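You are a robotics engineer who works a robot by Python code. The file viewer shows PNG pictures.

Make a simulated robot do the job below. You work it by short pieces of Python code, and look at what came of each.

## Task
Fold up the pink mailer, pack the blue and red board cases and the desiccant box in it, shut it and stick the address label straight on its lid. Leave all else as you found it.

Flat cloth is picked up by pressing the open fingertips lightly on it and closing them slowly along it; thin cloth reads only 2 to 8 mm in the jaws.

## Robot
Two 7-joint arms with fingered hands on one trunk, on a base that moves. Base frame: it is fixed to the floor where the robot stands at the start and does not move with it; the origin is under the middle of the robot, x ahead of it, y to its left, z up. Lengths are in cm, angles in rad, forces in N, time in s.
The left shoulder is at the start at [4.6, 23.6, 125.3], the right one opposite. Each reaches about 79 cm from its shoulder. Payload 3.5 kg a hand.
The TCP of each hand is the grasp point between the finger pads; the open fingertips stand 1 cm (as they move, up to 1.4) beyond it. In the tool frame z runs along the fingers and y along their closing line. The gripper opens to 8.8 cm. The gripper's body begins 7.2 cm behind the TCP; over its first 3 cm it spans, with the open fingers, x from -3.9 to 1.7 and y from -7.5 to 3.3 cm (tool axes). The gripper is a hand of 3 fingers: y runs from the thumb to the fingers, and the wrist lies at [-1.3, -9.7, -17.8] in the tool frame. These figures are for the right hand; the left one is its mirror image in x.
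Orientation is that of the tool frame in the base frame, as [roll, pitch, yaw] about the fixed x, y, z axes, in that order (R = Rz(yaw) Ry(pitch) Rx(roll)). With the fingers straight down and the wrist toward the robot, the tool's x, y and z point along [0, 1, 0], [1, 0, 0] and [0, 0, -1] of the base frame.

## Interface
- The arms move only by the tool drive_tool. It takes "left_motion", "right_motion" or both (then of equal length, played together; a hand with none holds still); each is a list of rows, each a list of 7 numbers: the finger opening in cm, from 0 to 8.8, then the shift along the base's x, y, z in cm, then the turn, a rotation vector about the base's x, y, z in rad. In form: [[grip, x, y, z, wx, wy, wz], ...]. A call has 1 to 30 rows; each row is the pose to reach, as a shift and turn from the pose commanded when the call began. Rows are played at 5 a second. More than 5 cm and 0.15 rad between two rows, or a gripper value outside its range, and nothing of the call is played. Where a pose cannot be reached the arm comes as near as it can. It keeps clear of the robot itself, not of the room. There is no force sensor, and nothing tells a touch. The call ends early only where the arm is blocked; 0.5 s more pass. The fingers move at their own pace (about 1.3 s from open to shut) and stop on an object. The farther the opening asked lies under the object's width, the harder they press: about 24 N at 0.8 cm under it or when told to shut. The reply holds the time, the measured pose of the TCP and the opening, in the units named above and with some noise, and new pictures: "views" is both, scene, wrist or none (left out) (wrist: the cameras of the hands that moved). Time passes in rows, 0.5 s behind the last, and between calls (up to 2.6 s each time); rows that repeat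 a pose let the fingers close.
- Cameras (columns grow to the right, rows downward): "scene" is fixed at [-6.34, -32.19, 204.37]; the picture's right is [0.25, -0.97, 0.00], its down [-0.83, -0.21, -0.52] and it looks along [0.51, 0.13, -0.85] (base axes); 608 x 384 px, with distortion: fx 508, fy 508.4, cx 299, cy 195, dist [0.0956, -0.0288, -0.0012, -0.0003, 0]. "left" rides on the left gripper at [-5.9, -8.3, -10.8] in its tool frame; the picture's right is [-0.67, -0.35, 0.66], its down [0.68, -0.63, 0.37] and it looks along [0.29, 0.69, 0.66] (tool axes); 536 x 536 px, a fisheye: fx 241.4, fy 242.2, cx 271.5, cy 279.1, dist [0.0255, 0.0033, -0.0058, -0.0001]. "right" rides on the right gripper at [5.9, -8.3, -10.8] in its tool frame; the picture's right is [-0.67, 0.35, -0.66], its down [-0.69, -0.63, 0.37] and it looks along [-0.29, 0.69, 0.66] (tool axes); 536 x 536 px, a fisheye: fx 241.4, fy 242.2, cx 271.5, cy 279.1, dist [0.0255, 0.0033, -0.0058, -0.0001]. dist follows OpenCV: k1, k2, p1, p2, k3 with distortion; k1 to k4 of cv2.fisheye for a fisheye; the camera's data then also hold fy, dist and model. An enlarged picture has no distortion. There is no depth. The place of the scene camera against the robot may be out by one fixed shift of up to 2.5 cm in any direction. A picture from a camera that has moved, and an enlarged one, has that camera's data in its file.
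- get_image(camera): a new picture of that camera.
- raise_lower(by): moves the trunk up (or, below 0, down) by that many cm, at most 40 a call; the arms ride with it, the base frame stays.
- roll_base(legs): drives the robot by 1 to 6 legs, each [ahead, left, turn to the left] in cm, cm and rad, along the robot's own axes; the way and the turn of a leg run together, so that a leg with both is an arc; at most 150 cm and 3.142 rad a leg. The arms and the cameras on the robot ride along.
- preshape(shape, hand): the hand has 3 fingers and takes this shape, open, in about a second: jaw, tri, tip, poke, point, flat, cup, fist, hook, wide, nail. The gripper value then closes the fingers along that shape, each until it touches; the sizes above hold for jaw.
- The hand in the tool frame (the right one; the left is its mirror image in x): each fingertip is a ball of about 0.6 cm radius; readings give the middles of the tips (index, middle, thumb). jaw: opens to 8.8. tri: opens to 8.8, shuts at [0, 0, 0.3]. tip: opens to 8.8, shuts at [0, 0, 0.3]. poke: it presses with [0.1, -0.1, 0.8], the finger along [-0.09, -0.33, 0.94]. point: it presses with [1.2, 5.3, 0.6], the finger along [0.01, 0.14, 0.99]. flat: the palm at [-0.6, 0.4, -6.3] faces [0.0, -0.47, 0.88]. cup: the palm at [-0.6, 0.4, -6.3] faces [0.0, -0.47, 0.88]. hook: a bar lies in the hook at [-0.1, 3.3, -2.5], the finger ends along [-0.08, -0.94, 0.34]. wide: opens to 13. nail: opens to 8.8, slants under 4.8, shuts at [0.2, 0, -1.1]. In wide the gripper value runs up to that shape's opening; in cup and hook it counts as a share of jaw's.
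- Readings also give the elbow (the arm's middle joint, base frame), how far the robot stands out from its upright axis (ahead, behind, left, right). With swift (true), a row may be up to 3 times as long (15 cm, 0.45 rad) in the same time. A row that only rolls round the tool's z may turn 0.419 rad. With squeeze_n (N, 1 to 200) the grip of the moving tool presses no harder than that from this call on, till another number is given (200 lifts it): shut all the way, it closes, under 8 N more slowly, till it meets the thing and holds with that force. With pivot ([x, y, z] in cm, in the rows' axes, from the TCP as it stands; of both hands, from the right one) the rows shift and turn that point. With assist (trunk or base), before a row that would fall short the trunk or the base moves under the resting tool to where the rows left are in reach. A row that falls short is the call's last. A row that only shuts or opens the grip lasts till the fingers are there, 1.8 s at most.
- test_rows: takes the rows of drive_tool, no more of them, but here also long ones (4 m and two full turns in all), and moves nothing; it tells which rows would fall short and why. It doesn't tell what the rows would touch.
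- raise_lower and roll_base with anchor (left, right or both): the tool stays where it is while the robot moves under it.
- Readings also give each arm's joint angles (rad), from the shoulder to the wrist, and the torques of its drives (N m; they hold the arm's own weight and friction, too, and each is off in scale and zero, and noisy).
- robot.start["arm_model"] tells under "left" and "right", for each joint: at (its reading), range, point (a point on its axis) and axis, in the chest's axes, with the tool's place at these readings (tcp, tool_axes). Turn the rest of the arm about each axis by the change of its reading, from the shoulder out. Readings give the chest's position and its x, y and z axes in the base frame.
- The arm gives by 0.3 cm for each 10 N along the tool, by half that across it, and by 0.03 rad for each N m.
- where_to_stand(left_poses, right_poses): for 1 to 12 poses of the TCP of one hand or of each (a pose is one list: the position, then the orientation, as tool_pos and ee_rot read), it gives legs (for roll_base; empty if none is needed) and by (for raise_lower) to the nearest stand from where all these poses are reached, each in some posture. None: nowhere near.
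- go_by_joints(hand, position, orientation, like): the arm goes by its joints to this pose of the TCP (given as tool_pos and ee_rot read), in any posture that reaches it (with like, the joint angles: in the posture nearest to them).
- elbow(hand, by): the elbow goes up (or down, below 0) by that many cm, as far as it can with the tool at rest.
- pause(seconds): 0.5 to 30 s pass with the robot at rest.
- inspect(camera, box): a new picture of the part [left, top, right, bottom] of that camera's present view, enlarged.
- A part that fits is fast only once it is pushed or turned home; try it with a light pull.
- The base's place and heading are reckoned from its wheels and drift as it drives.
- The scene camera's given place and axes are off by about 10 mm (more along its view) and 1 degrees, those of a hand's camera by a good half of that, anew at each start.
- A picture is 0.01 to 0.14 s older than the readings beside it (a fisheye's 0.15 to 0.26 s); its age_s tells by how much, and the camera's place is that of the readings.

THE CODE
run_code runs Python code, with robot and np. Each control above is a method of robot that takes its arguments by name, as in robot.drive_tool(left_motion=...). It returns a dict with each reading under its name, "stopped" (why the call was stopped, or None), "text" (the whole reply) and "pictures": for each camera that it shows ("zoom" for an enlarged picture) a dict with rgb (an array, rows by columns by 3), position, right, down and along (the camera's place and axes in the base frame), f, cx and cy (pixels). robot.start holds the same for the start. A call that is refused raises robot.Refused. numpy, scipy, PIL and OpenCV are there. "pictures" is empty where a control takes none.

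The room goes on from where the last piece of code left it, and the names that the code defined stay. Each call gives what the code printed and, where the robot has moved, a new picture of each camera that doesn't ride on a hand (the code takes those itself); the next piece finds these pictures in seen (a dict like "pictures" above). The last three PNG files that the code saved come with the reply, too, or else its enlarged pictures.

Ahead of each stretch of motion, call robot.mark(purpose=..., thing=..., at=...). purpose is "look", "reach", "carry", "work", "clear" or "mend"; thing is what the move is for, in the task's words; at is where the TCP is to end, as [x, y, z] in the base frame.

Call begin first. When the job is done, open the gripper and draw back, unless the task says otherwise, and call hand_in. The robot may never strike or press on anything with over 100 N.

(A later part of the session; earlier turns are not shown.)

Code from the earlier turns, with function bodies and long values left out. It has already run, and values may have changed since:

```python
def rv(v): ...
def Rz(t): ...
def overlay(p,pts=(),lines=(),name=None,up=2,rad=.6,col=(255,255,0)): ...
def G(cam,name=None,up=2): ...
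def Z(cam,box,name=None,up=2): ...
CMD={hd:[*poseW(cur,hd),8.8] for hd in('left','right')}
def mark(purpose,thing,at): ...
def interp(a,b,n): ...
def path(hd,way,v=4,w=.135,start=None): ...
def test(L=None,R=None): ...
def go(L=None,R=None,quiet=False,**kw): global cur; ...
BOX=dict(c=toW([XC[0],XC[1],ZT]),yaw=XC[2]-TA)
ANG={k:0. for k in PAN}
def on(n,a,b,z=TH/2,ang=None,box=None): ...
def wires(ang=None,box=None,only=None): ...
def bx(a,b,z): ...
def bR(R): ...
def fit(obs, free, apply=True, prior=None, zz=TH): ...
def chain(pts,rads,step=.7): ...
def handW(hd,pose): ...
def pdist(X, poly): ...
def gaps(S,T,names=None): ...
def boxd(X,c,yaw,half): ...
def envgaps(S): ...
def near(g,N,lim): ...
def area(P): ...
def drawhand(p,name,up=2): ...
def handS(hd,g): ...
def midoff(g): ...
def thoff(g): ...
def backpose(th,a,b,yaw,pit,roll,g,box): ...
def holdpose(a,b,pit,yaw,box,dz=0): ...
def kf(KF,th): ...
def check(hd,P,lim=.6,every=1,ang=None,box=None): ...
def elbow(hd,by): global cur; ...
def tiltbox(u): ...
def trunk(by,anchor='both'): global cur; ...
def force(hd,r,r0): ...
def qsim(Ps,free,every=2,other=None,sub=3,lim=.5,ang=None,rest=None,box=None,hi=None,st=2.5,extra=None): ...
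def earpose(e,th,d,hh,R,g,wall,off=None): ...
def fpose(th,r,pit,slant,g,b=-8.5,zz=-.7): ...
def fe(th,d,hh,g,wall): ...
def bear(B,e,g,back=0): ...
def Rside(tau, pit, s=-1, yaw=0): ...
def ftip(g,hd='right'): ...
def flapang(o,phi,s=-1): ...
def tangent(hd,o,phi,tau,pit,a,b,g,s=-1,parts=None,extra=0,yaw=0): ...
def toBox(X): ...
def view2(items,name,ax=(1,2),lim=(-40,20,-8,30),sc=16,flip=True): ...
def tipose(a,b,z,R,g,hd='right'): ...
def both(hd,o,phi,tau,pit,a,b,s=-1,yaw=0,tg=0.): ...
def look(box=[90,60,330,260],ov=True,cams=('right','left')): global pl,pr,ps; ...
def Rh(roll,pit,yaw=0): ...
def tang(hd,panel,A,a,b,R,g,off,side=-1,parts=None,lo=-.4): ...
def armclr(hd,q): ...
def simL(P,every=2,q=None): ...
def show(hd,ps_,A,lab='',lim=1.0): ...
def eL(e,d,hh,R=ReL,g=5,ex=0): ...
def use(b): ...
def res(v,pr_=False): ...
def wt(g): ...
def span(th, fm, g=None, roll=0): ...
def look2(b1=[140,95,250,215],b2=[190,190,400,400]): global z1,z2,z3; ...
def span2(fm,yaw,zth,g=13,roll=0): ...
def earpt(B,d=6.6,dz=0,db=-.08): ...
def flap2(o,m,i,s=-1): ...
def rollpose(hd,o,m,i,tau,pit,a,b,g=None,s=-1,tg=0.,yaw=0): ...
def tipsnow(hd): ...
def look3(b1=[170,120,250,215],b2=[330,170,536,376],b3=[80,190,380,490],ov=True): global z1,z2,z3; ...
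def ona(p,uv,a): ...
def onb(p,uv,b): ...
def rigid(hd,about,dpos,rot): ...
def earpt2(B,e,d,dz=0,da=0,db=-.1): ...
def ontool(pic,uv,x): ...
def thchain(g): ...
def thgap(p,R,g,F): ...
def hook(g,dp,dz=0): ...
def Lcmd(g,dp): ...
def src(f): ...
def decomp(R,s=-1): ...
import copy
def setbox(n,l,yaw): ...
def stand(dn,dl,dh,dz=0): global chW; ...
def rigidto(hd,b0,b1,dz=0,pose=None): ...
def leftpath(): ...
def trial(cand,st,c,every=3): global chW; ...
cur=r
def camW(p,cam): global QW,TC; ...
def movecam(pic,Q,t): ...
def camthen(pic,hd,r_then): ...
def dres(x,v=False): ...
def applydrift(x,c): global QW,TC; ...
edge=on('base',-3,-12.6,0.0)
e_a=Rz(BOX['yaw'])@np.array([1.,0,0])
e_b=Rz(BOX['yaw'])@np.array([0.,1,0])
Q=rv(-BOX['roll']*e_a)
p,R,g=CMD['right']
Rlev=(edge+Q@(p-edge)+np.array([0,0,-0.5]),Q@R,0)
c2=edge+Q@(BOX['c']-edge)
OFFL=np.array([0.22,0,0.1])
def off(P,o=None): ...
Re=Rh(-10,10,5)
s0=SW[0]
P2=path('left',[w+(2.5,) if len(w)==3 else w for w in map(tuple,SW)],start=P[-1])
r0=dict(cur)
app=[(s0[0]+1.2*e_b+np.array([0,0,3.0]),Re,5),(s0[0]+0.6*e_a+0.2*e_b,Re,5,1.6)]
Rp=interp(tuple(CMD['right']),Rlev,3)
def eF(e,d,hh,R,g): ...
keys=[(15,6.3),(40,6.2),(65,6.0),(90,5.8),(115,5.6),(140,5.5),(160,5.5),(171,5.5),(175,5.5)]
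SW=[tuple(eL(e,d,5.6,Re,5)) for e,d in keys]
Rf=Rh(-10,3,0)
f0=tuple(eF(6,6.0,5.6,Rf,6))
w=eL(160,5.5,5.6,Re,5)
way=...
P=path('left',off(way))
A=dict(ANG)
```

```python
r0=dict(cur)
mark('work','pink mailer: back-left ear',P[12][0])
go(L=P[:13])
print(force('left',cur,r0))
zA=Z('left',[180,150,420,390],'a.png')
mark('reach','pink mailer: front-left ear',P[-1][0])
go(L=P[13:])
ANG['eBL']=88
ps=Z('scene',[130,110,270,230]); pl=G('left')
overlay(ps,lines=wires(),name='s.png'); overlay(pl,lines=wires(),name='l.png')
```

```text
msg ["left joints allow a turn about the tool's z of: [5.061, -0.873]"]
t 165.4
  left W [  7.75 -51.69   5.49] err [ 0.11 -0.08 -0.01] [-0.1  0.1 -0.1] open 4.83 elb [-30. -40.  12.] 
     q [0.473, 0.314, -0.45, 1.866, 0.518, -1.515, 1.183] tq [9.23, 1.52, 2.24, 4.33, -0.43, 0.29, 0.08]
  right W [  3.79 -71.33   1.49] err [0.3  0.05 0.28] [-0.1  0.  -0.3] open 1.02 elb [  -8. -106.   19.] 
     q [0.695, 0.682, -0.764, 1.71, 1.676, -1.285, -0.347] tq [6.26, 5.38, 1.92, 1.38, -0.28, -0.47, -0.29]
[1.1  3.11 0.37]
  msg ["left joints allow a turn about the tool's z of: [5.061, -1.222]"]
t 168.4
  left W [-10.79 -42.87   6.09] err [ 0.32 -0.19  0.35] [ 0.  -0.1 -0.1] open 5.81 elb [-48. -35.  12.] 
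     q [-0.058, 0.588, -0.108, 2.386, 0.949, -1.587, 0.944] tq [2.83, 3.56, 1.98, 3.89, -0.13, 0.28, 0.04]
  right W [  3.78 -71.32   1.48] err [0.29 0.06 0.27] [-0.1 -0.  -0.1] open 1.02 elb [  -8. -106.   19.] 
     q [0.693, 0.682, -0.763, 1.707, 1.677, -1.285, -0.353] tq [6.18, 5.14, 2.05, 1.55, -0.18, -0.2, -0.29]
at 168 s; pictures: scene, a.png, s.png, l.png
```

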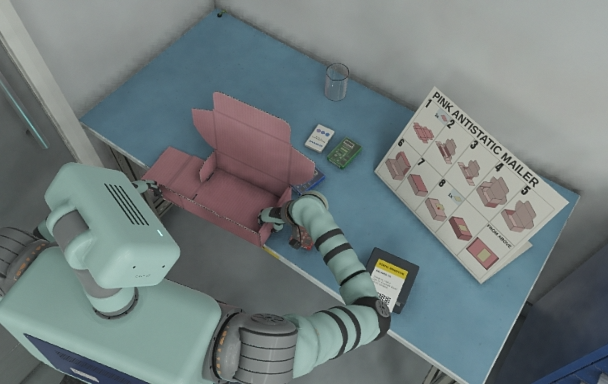

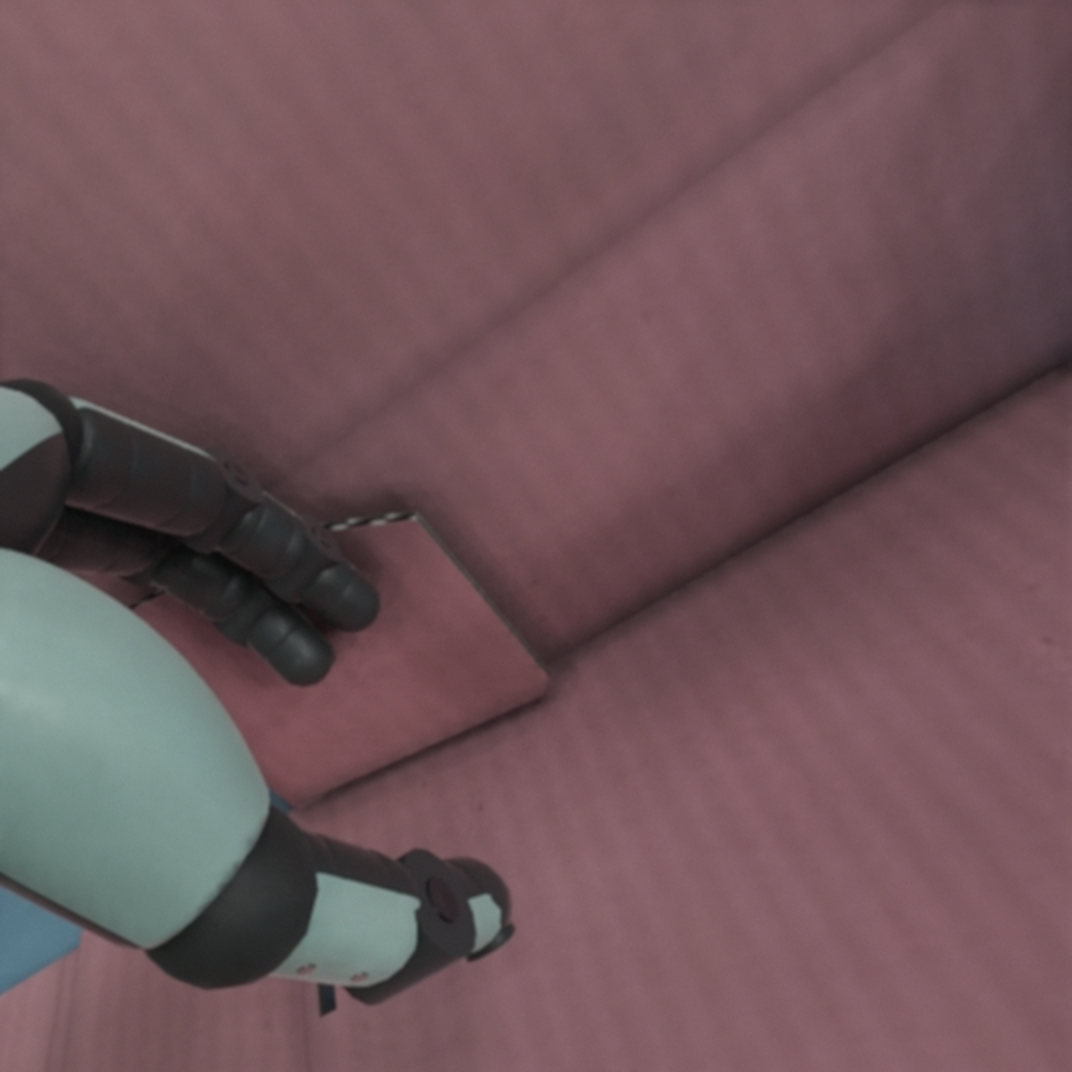

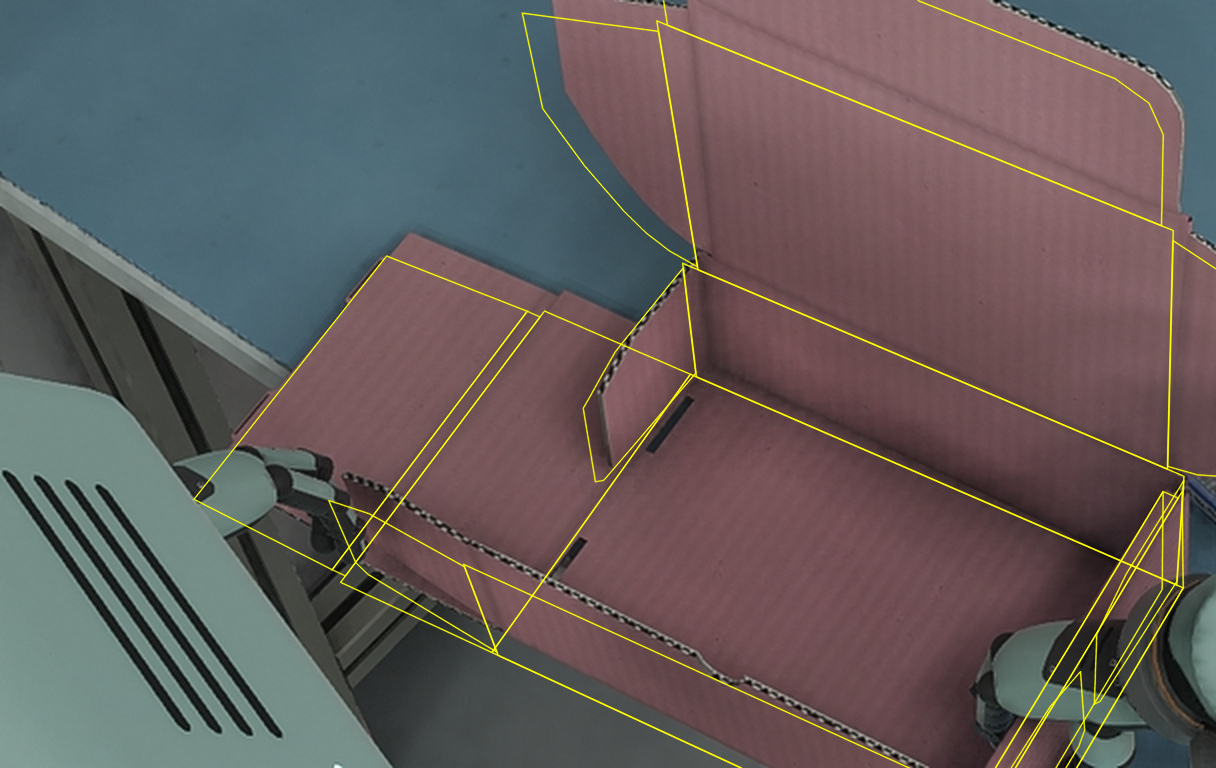

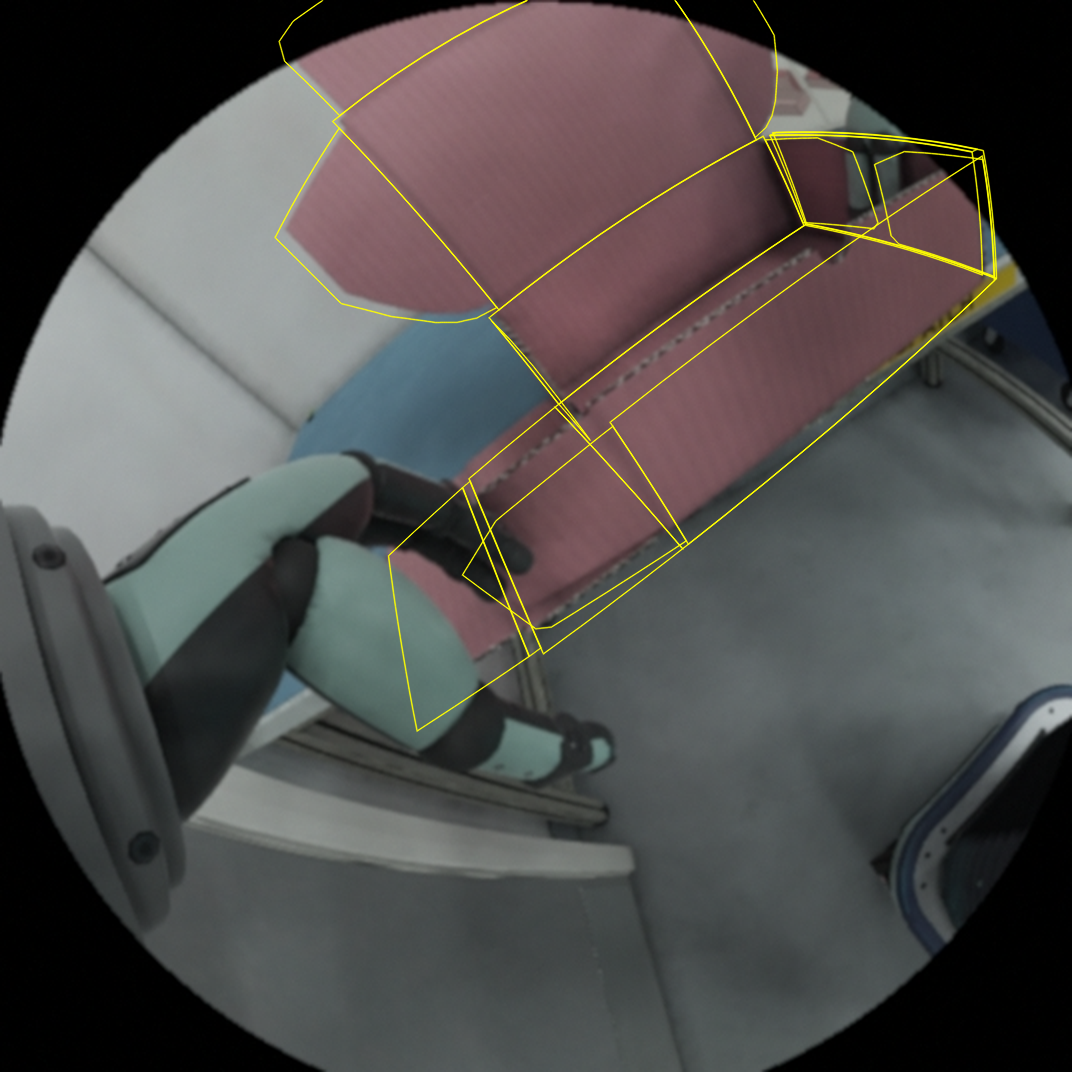

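```python
obs=[(ps,(411,233),'iL',7.52,28.72,0.2),(ps,(561,291),'oL',8.17,20.45,0.2),(ps,(690,398),'base',5.95,11.95,0.2),(ps,(650,451),'base',2.65,11.95,0.2),(ps,(584,539),'base',-2.65,11.95,0.2),
(ps,(345,475),'eFL',-14.05,20.05,0.1),(ps,(601,393),'eBL',14.05,20.05,0.1),(ps,(611,460),'eBL',8.95,20.05,0.1),(ps,(566,90),'wL',22.75,18.33,0.1),(ps,(709,252),'B',15.9,11.5,0.1),(ps,(1188,216),'lid',31.5,-11.5,0.1),(ps,(502,631),'base',-8.17,12.6,0.1),
(pl,(286,229),'wL',28.55,18.33,0.1),(pl,(348,292),'wL',22.75,18.33,0.1),(pl,(531,624),'oL',-8.17,20.45,0.1),(pl,(941,175),'F',-15.8,-12.28,0.1),(pl,(452,481),'oL',8.17,20.45,0.2),(pl,(341,117),'lid',31.5,11.5,0.1)]
pr=G('right')
obs+=[(pr,(376,534),'base',-8.17,-12.65,0.0)]
fit(obs,['n','l','z','yaw','roll','B','F','eBL','eFL','oL','lid'])
print(BOX,{k:round(float(v),1) for k,v in ANG.items()})
overlay(ps,lines=wires(),name='s.png'); overlay(pl,lines=wires(),name='l.png'); overlay(pr,lines=wires(),name='r.png')
print(toBox(tipsnow('right')),toBox(tipsnow('left')))
```

```text
{'n': 5.3, 'l': -58.3, 'z': -0.3, 'yaw': 7.7, 'roll': 1.0, 'B': 84.6, 'F': 107.8, 'eBL': 89.1, 'eFL': -7.7, 'oL': -1.5, 'lid': 0.7}
res [0.22 0.05 0.09 0.06 0.04 0.13 0.05 0.18 0.13 0.27 0.48 0.13 0.12 0.23 0.62 0.78 1.34 0.23 0.38]
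{'c': array([  5.28, -58.35,  -0.26]), 'yaw': np.float64(0.13488550104430327), 'pitch': 0, 'roll': np.float64(0.018213260604337474)} {'base': 0.0, 'F': 107.8, 'B': 84.6, 'lid': 0.7, 'tuck': 0.0, 'eBL': 89.1, 'eFL': -7.7, 'wL': 0.0, 'oL': -1.5, 'mL': 0.0, 'iL': 0.0, 'eBR': 90.0, 'eFR': 90.0, 'wR': 0.0, 'oR': 90.0, 'mR': 88.0, 'iR': 92.0}
[[ -3.71 -11.72   1.36]
 [ -2.4  -11.6    1.36]
 [ -3.23 -13.25   1.36]] [[-10.22  17.27   6.06]
 [-10.36  18.68   5.86]
 [-17.49  17.54   5.76]]
at 168 s; pictures: scene, s.png, l.png, r.png
```

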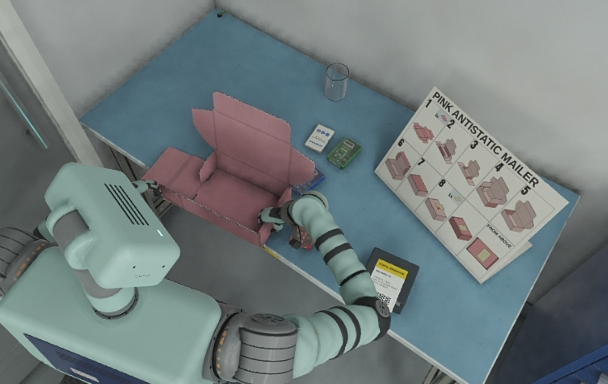

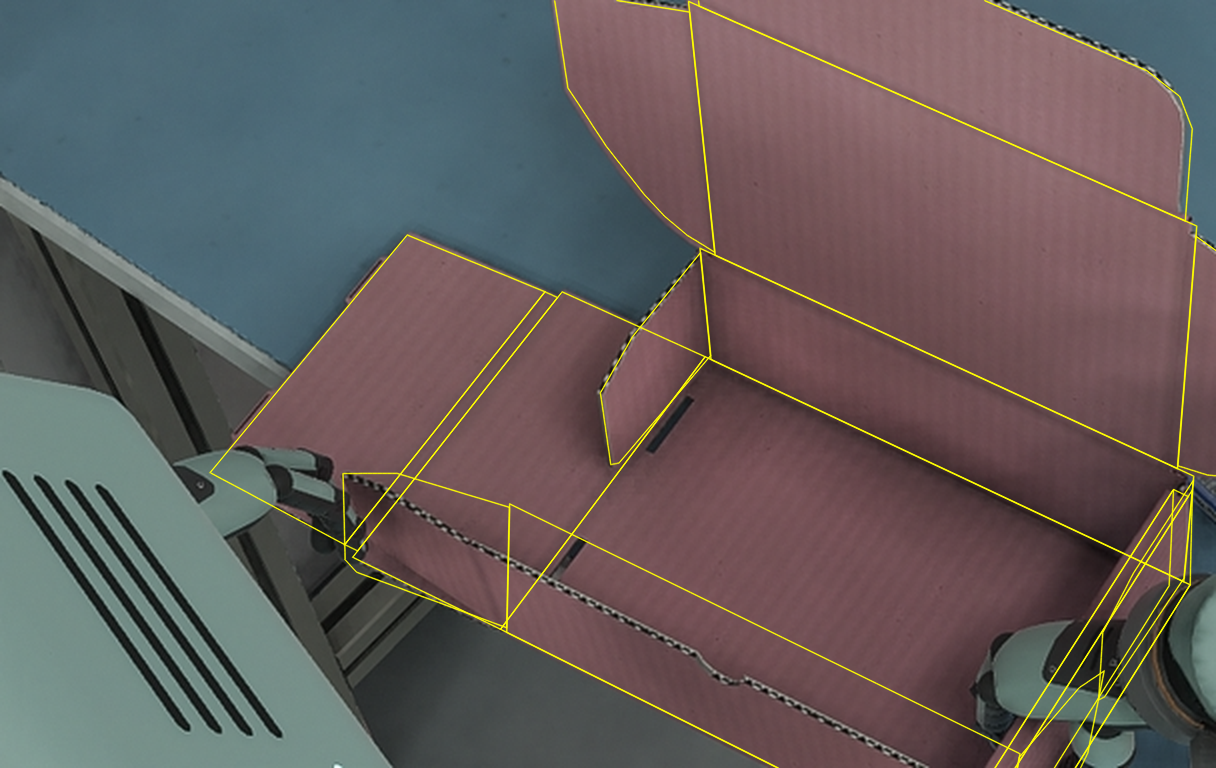

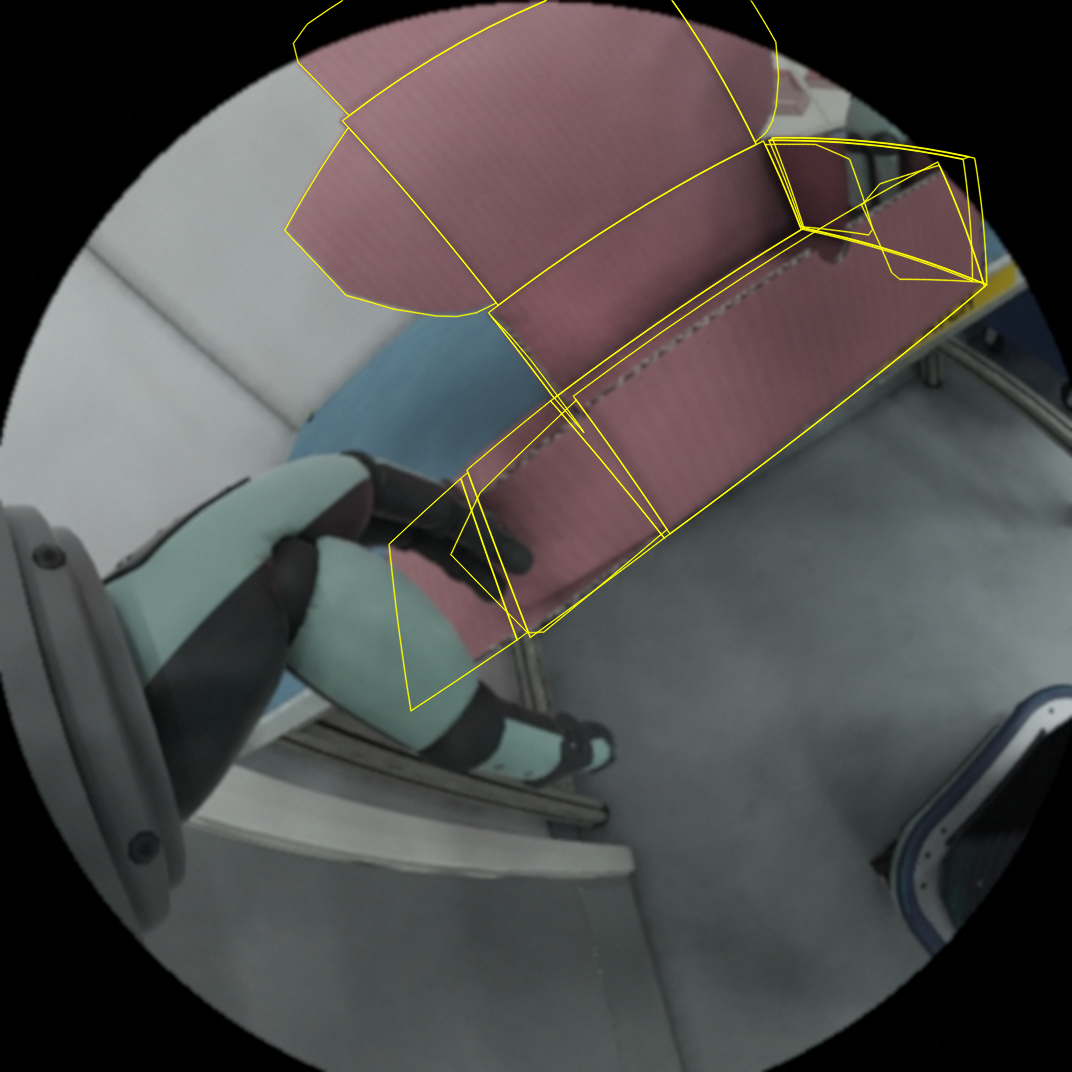

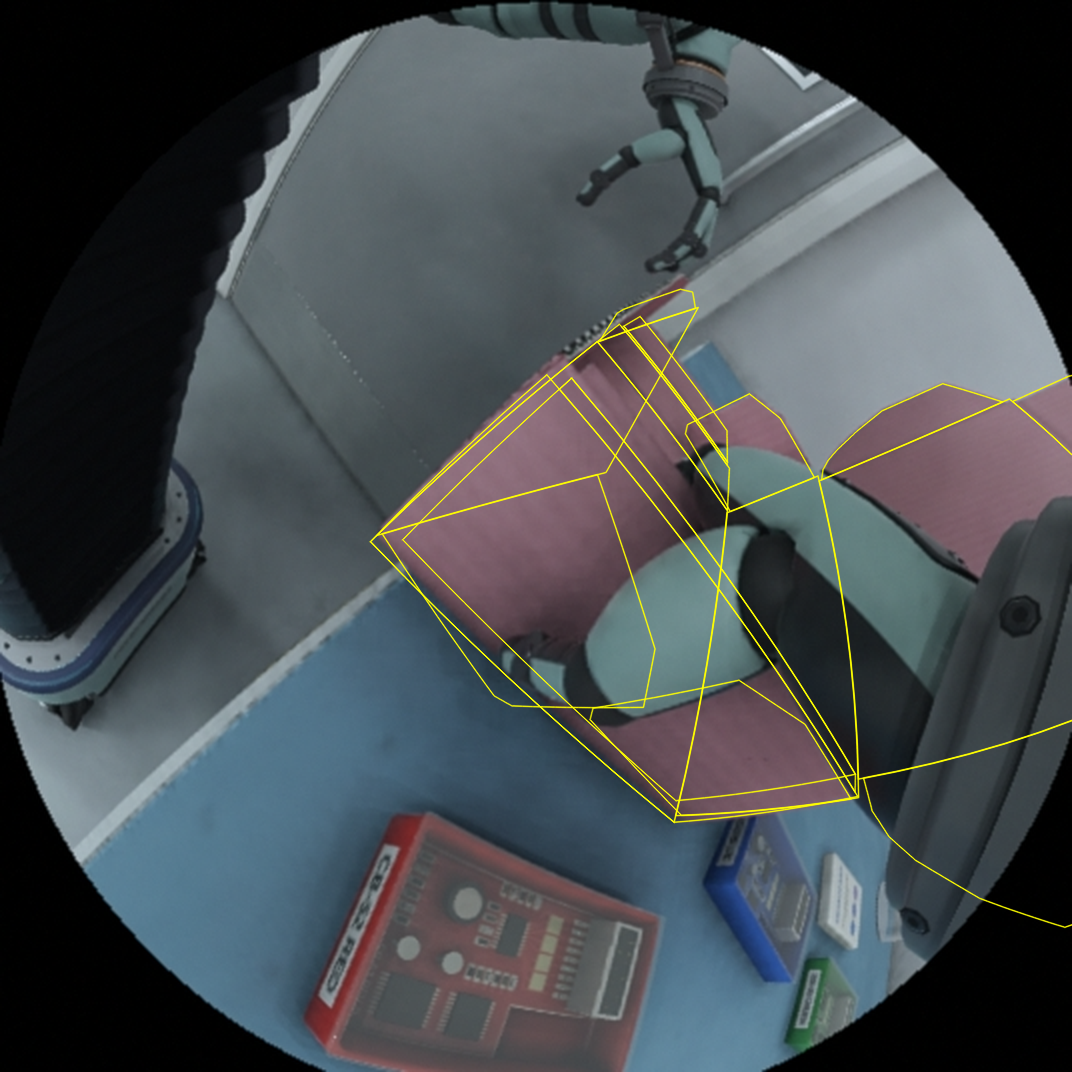

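```python
ANG.update(F=90,eFL=6,oL=0)
obs2=[o for o in obs if not (o[0] is pl and o[2] in ('F',) or (o[0] is pl and o[1]==(452,481)))][:-1]
obs2+=[(pr,(379,529),'base',-8.17,-12.65,0.0),(pr,(679,813),'base',8.17,-12.65,0.0),(pr,(684,273),'eFL',-14.05,20.05,0.1),(pr,(750,393),'eBL',14.05,20.05,0.1),(pr,(943,384),'wL',22.75,18.33,0.1),(pr,(563,351),'F',-15.8,-12.28,0.1)]
fit(obs2,['n','l','z','yaw','roll','pitch','B','F','eBL','eFL','oL','lid'])
print(BOX,{k:round(float(v),1) for k,v in ANG.items()})
overlay(ps,lines=wires(),name='s.png'); overlay(pl,lines=wires(),name='l.png'); overlay(pr,lines=wires(),name='r.png')
print(toBox(tipsnow('right')),toBox(tipsnow('left')))
```

```text
{'n': 5.2, 'l': -58.7, 'z': 0.4, 'yaw': 8.0, 'roll': 0.6, 'pitch': 1.9, 'B': 86.0, 'F': 87.6, 'eBL': 88.6, 'eFL': 4.0, 'oL': -0.6, 'lid': 1.1}
res [0.24 0.06 0.08 0.08 0.1  0.37 0.05 0.23 0.11 0.34 0.39 0.22 0.25 0.19 0.32 0.07 0.21 0.59 0.5  0.22 5.48 0.2 ]
{'c': array([  5.18, -58.66,   0.36]), 'yaw': np.float64(0.1392452668123223), 'pitch': np.float64(0.0332256248530718), 'roll': np.float64(0.010089996196549383)} {'base': 0.0, 'F': 87.6, 'B': 86.0, 'lid': 1.1, 'tuck': 0.0, 'eBL': 88.6, 'eFL': 4.0, 'wL': 0.0, 'oL': -0.6, 'mL': 0.0, 'iL': 0.0, 'eBR': 90.0, 'eFR': 90.0, 'wR': 0.0, 'oR': 90.0, 'mR': 88.0, 'iR': 92.0}
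[[ -3.62 -11.4    0.74]
 [ -2.31 -11.29   0.74]
 [ -3.14 -12.93   0.74]] [[-10.    17.61   5.44]
 [-10.13  19.02   5.24]
 [-17.27  17.92   5.14]]
at 168 s; pictures: scene, s.png, l.png, r.png
```

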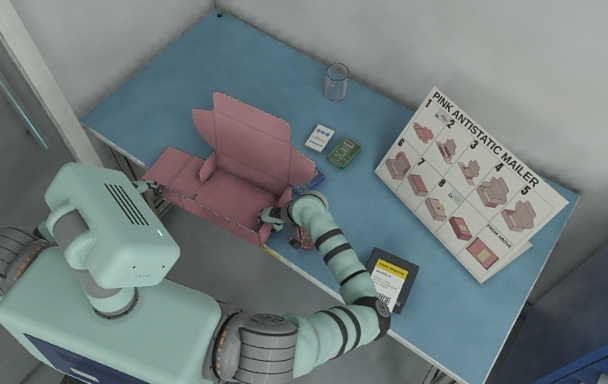

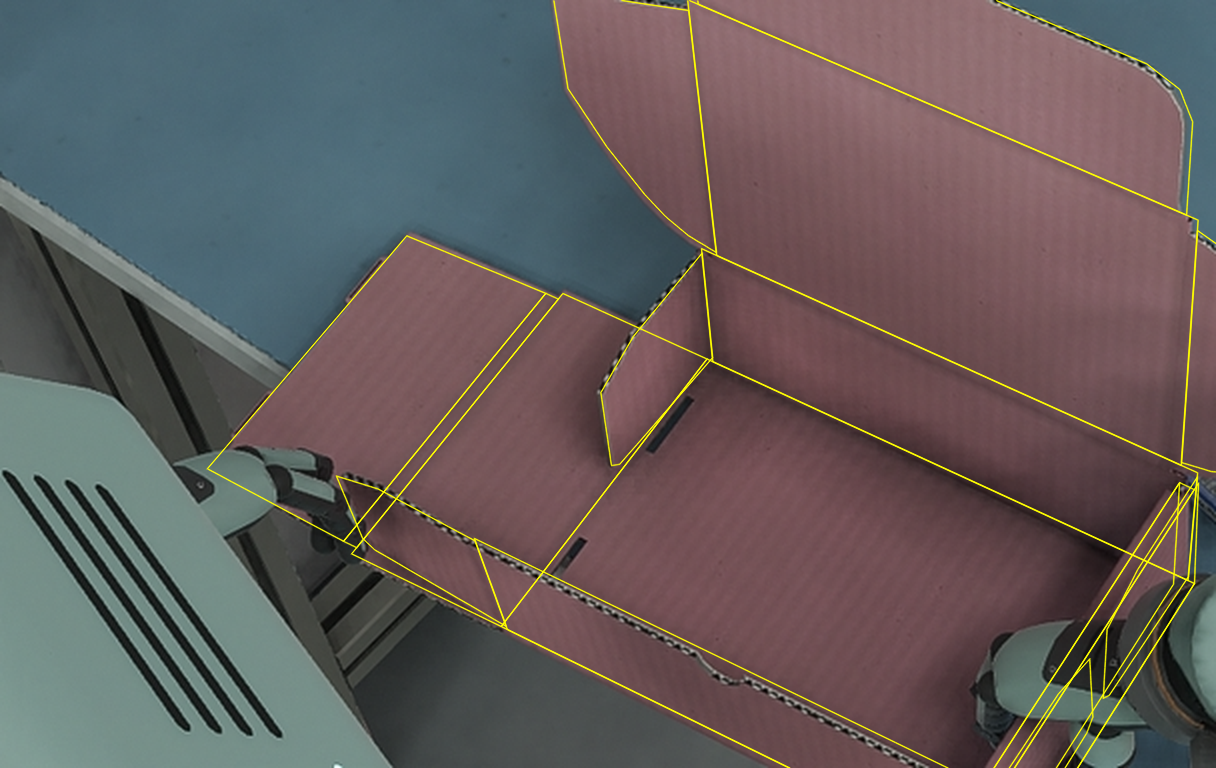

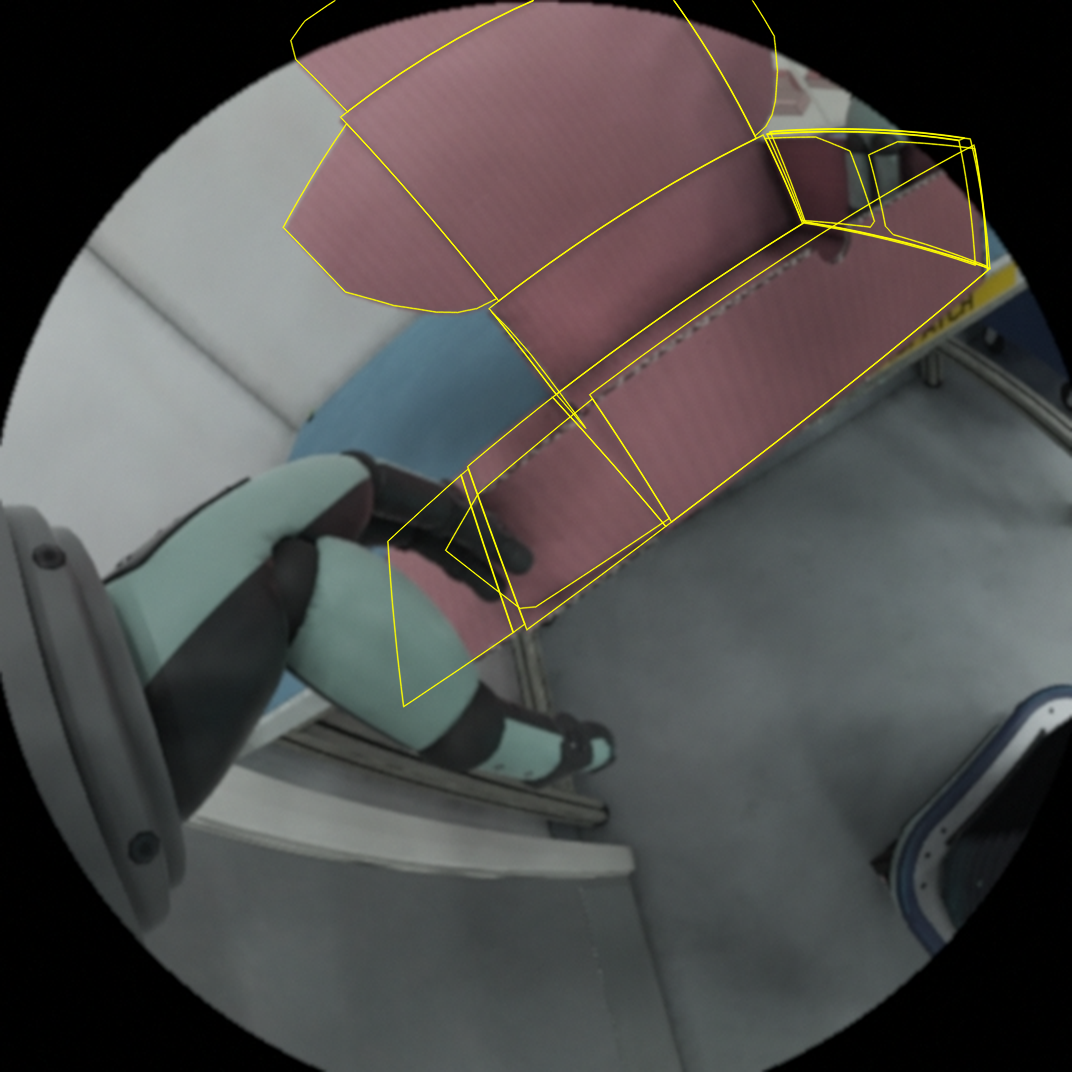

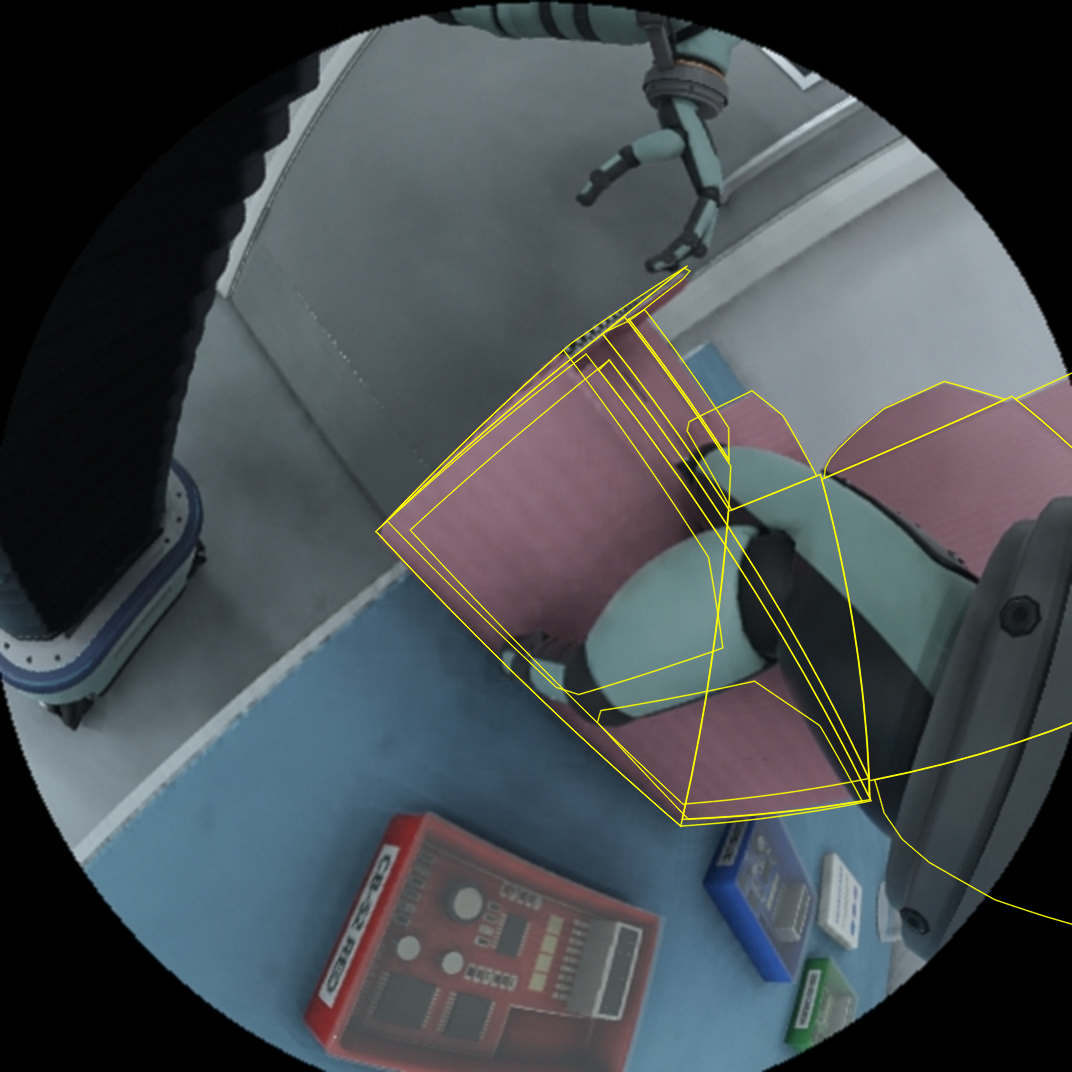

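```python
BOX.update(roll=0,pitch=0); BOX['c'][2]=0; ANG.update(oL=0)
fit([o for o in obs2 if o[1]!=(943,384)],['n','l','yaw','B','F','eBL','eFL','lid'])
e_a=Rz(BOX['yaw'])@np.array([1.,0,0]); e_b=Rz(BOX['yaw'])@np.array([0.,1,0])
Rf=Rh(-10,3,0)
keys=[(5,6.0,6),(35,6.0,6),(62,5.8,6),(90,5.6,6),(115,5.5,6),(138,5.4,5.4),(158,5.3,3.4),(172,5.3,1.0)]
SW=[tuple(eF(e,d,5.5,Rf,g)) for e,d,g in keys]
for (e,d,g),w in zip(keys,SW):
    A=dict(ANG); A['eFL']=e
    print(e,toBox(w[0]+w[1]@ftip(g,'left')),toBox(w[0]+w[1]@thoff(g))); check('left',[w],ang=A,lim=1.8)
OFFL=np.array([0.25,-0.1,0.2])
pin=(bx(-7.95,7.0,5.8),Rf,0)
P=path('left',off([x+(2.5,) for x in SW]+[pin]))
print(len(P)); simL(P,every=3); test(L=P)
```

```text
{'n': 5.2, 'l': -58.5, 'yaw': 7.4, 'B': 84.4, 'F': 89.9, 'eBL': 88.8, 'eFL': 3.3, 'lid': 1.1}
res [0.09 0.15 0.11 0.09 0.07 0.4  0.09 0.19 0.1  0.29 0.12 0.05 0.29 0.32 0.52 0.35 0.35 0.49 1.29 0.03 0.15]
5 [-8.58 18.34  5.6 ] [-15.77  18.09   5.36]
   left 0 eFL/index 0.0 
35 [-5.69 17.87  5.6 ] [-12.89  17.62   5.36]
   left 0 eFL/index 0.0 
62 [-3.67 16.17  5.6 ] [-10.87  15.92   5.37]
   left 0 eFL/index 0.0 
90 [-2.58 13.69  5.61] [-9.77 13.44  5.37]
   left 0 F/thumb 1.3 eFL/index 0.0 
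115 [-2.62 11.18  5.61] [-9.81 10.93  5.37]
   left 0 F/thumb 0.8 eFL/index 0.0 
138 [-3.67  9.07  5.6 ] [-10.27   8.83   5.4 ]
   left 0 F/thumb 1.4 eFL/index 0.0 
158 [-5.27  7.74  5.6 ] [-9.91  7.51  5.5 ]
   left 0 F/thumb 1.1 eFL/index 0.0 
172 [-6.64  7.14  5.6 ] [-8.92  6.94  5.62]
   left 0 F/thumb 0.1 eFL/index 0.0 
13
  2 [ 0.09  0.58 -0.14  2.22  0.97 -1.56  0.9 ] err 0.0 elb [-44. -34.  12.] wr [-18. -39.  22.] handle 26.4 post 31.8 maxl -34.1
  5 [ 0.19  0.51 -0.22  2.16  0.91 -1.61  0.95] err 0.0 elb [-40. -36.  11.] wr [-15. -42.  22.] handle 28.0 post 33.6 maxl -35.5
  8 [ 0.23  0.43 -0.3   2.16  0.83 -1.67  1.02] err 0.0 elb [-39. -38.  10.] wr [-14. -45.  22.] handle 30.6 post 36.6 maxl -37.6
  11 [ 0.22  0.34 -0.39  2.21  0.74 -1.75  1.1 ] err 0.0 elb [-38. -40.   9.] wr [-15. -50.  22.] handle 33.9 post 40.2 maxl -40.2
  12 [ 0.21  0.35 -0.39  2.22  0.74 -1.75  1.1 ] err 0.0 elb [-39. -40.   9.] wr [-15. -50.  22.] handle 34.0 post 40.3 maxl -40.2
test 13 ['every row is in reach']
at 168 s; pictures: scene
```

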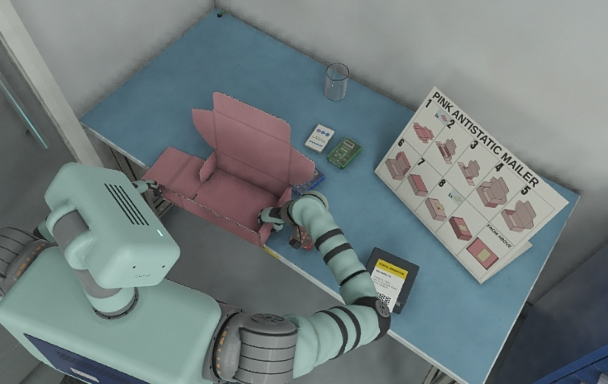

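```python
r0=dict(cur)
p,R,g=CMD['right']
Rp=[(p+np.array([0,0,-0.3]),R,0)]
P=P+[P[-1]]
mark('work','pink mailer: front-left ear',P[-1][0])
go(L=P,R=Rp)
print(force('left',cur,r0),force('right',cur,r0),toBox(tipsnow('left')))
zA=Z('left',[180,150,420,390],'l.png')
ps=Z('scene',[130,110,270,230],'s.png')
```

```text
msg ["left joints allow a turn about the tool's z of: [5.236, -0.698]", "right joints allow a turn about the tool's z of: [2.094, -3.84]"]
t 171.7
  left W [ -3.56 -52.64   5.94] err [ 0.27 -0.14  0.34] [ 0.  -0.1  0.2] open 1.78 elb [-38. -40.   9.] 
     q [0.22, 0.342, -0.393, 2.232, 0.74, -1.772, 1.119] tq [6.81, -0.79, -0.19, 4.82, 0.34, 0.81, 0.03]
  right W [  3.76 -71.29   1.5 ] err [0.27 0.1  0.59] [ 0.2 -0.1 -0.4] open 1.01 elb [  -8. -106.   19.] 
     q [0.686, 0.684, -0.759, 1.709, 1.676, -1.278, -0.361] tq [3.89, 4.02, -0.93, 1.62, -0.07, -0.63, -0.11]
[-10.44   9.04  -0.01] [ 3.84 -1.03  4.73] [[-6.78  6.58  5.7 ]
 [-6.8   7.91  5.5 ]
 [-8.55  7.06  5.8 ]]
at 172 s; pictures: scene, l.png, s.png
```

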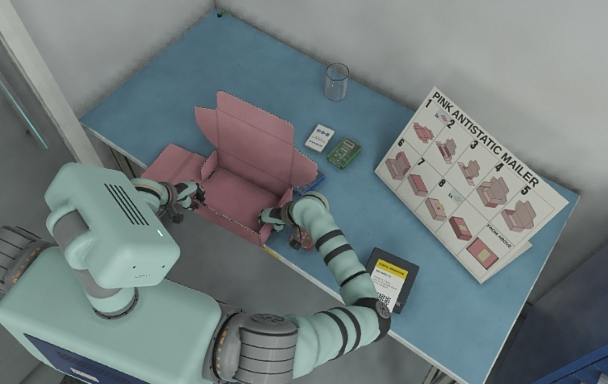

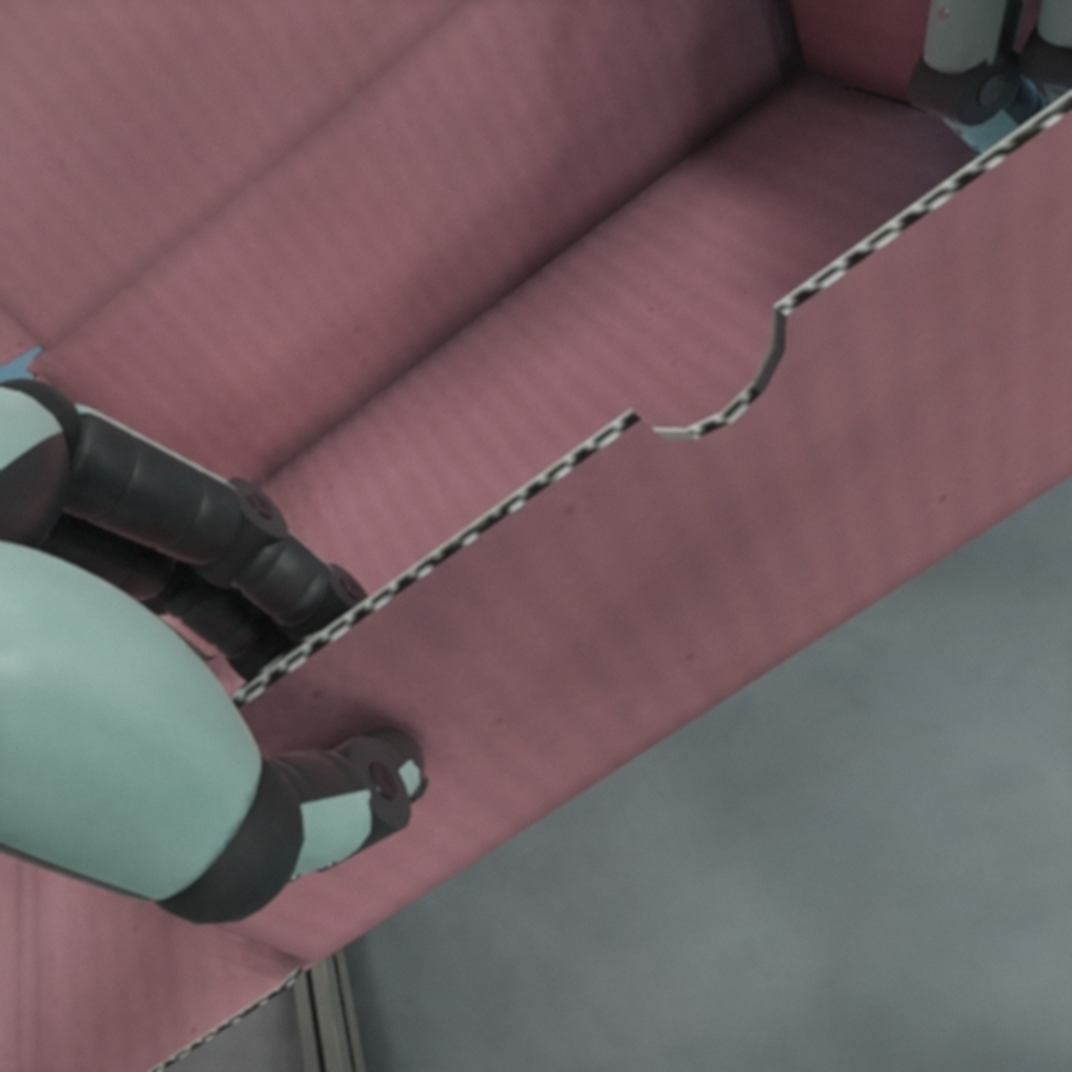

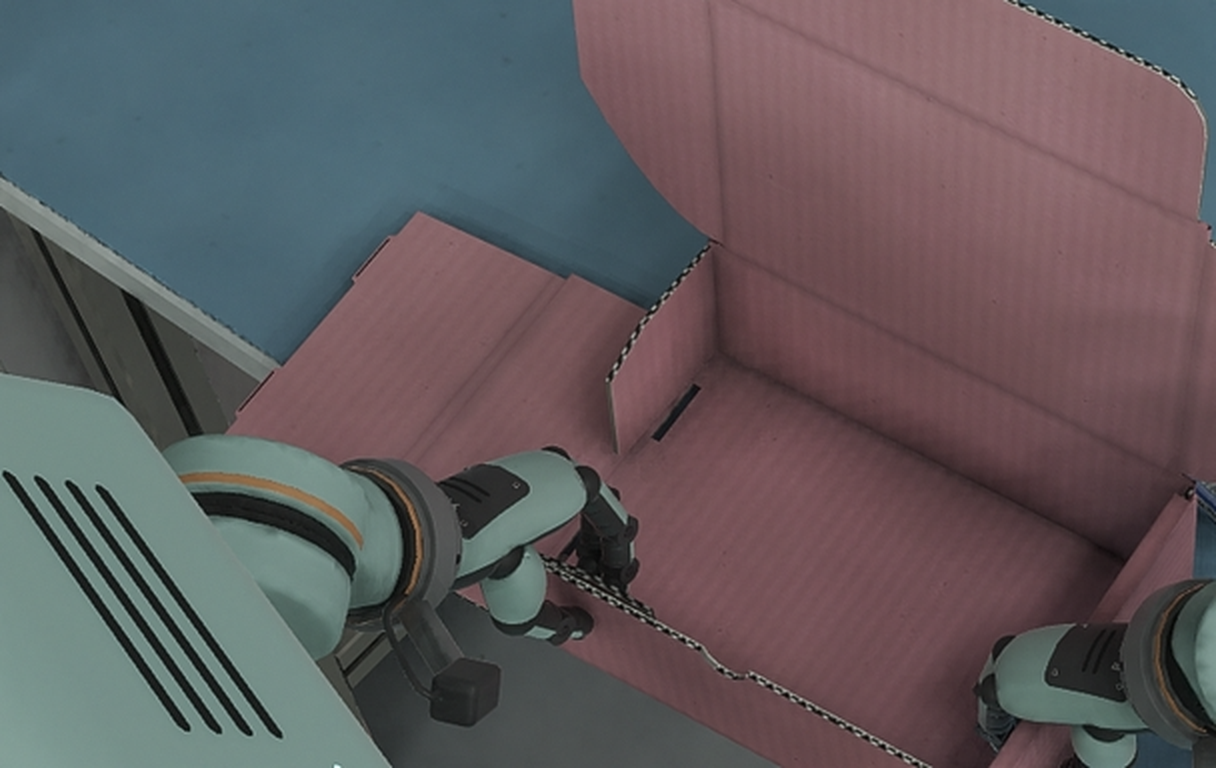

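```python
setbox(5.35,-58.45,7.0); e_a=Rz(BOX['yaw'])@np.array([1.,0,0]); e_b=Rz(BOX['yaw'])@np.array([0.,1,0])
ANG.update(eFL=90,eBL=89)
p,R,g=CMD['left']
UP=np.array([0,0,1.])
R0f=Rside(0,52,1,30)
way=[(p+0.6*e_a,R,2.5),(p+1.3*e_a+0.3*UP,R,4.2),(p+1.3*e_a+4.2*UP,R,4.2,2.2)]
way+=off([tipose(-8,16,10.5,Rh(-10,14,-12),3.7,'left'),tipose(-11.5,23.5,4,Rside(0,38,1,40),3.7,'left'),tipose(-11,25.5,-3.2,R0f,3.7,'left')])
P=path('left',way)
print(len(P)); check('left',off(P[3:],-OFFL),lim=1.5); simL(P,every=2); test(L=P)
```

```text
18
  1 [ 0.25  0.34 -0.39  2.18  0.75 -1.75  1.1 ] err 0.0 elb [-37. -40.  10.] wr [-14. -49.  23.] handle 33.4 post 39.7 maxl -40.1
  3 [ 0.32  0.31 -0.33  2.25  0.88 -1.96  1.19] err 0.0 elb [-35. -41.  10.] wr [-14. -49.  27.] handle 33.2 post 39.6 maxl -40.6
  5 [ 0.13  0.53 -0.17  2.34  0.98 -1.58  0.86] err 0.0 elb [-42. -35.  11.] wr [-18. -42.  25.] handle 29.0 post 34.8 maxl -35.1
  7 [-0.    0.66 -0.07  2.33  1.05 -1.34  0.53] err 0.0 elb [-47. -33.  13.] wr [-21. -38.  24.] handle 25.8 post 31.8 maxl -32.6
  9 [-0.05  0.73 -0.08  2.32  0.99 -1.24  0.27] err 0.0 elb [-49. -31.  15.] wr [-22. -37.  23.] handle 25.4 post 31.6 maxl -31.4
  11 [-0.11  0.79 -0.11  2.31  0.92 -1.13  0.02] err 0.0 elb [-51. -30.  16.] wr [-23. -37.  21.] handle 25.1 post 31.5 maxl -30.4
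  13 [-0.17  0.85 -0.14  2.29  0.82 -1.   -0.23] err 0.0 elb [-52. -30.  18.] wr [-24. -36.  20.] handle 24.9 post 31.5 maxl -29.6
  15 [-0.23  0.87 -0.19  2.18  0.68 -0.71 -0.52] err 0.0 elb [-54. -30.  18.] wr [-26. -35.  15.] handle 24.3 post 31.2 maxl -29.9
  17 [-0.23  0.88 -0.31  1.96  0.53 -0.29 -0.81] err 0.0 elb [-54. -30.  18.] wr [-27. -33.   9.] handle 23.5 post 30.4 maxl -29.8
test 18 ['every row is in reach']
at 172 s; pictures: scene
```

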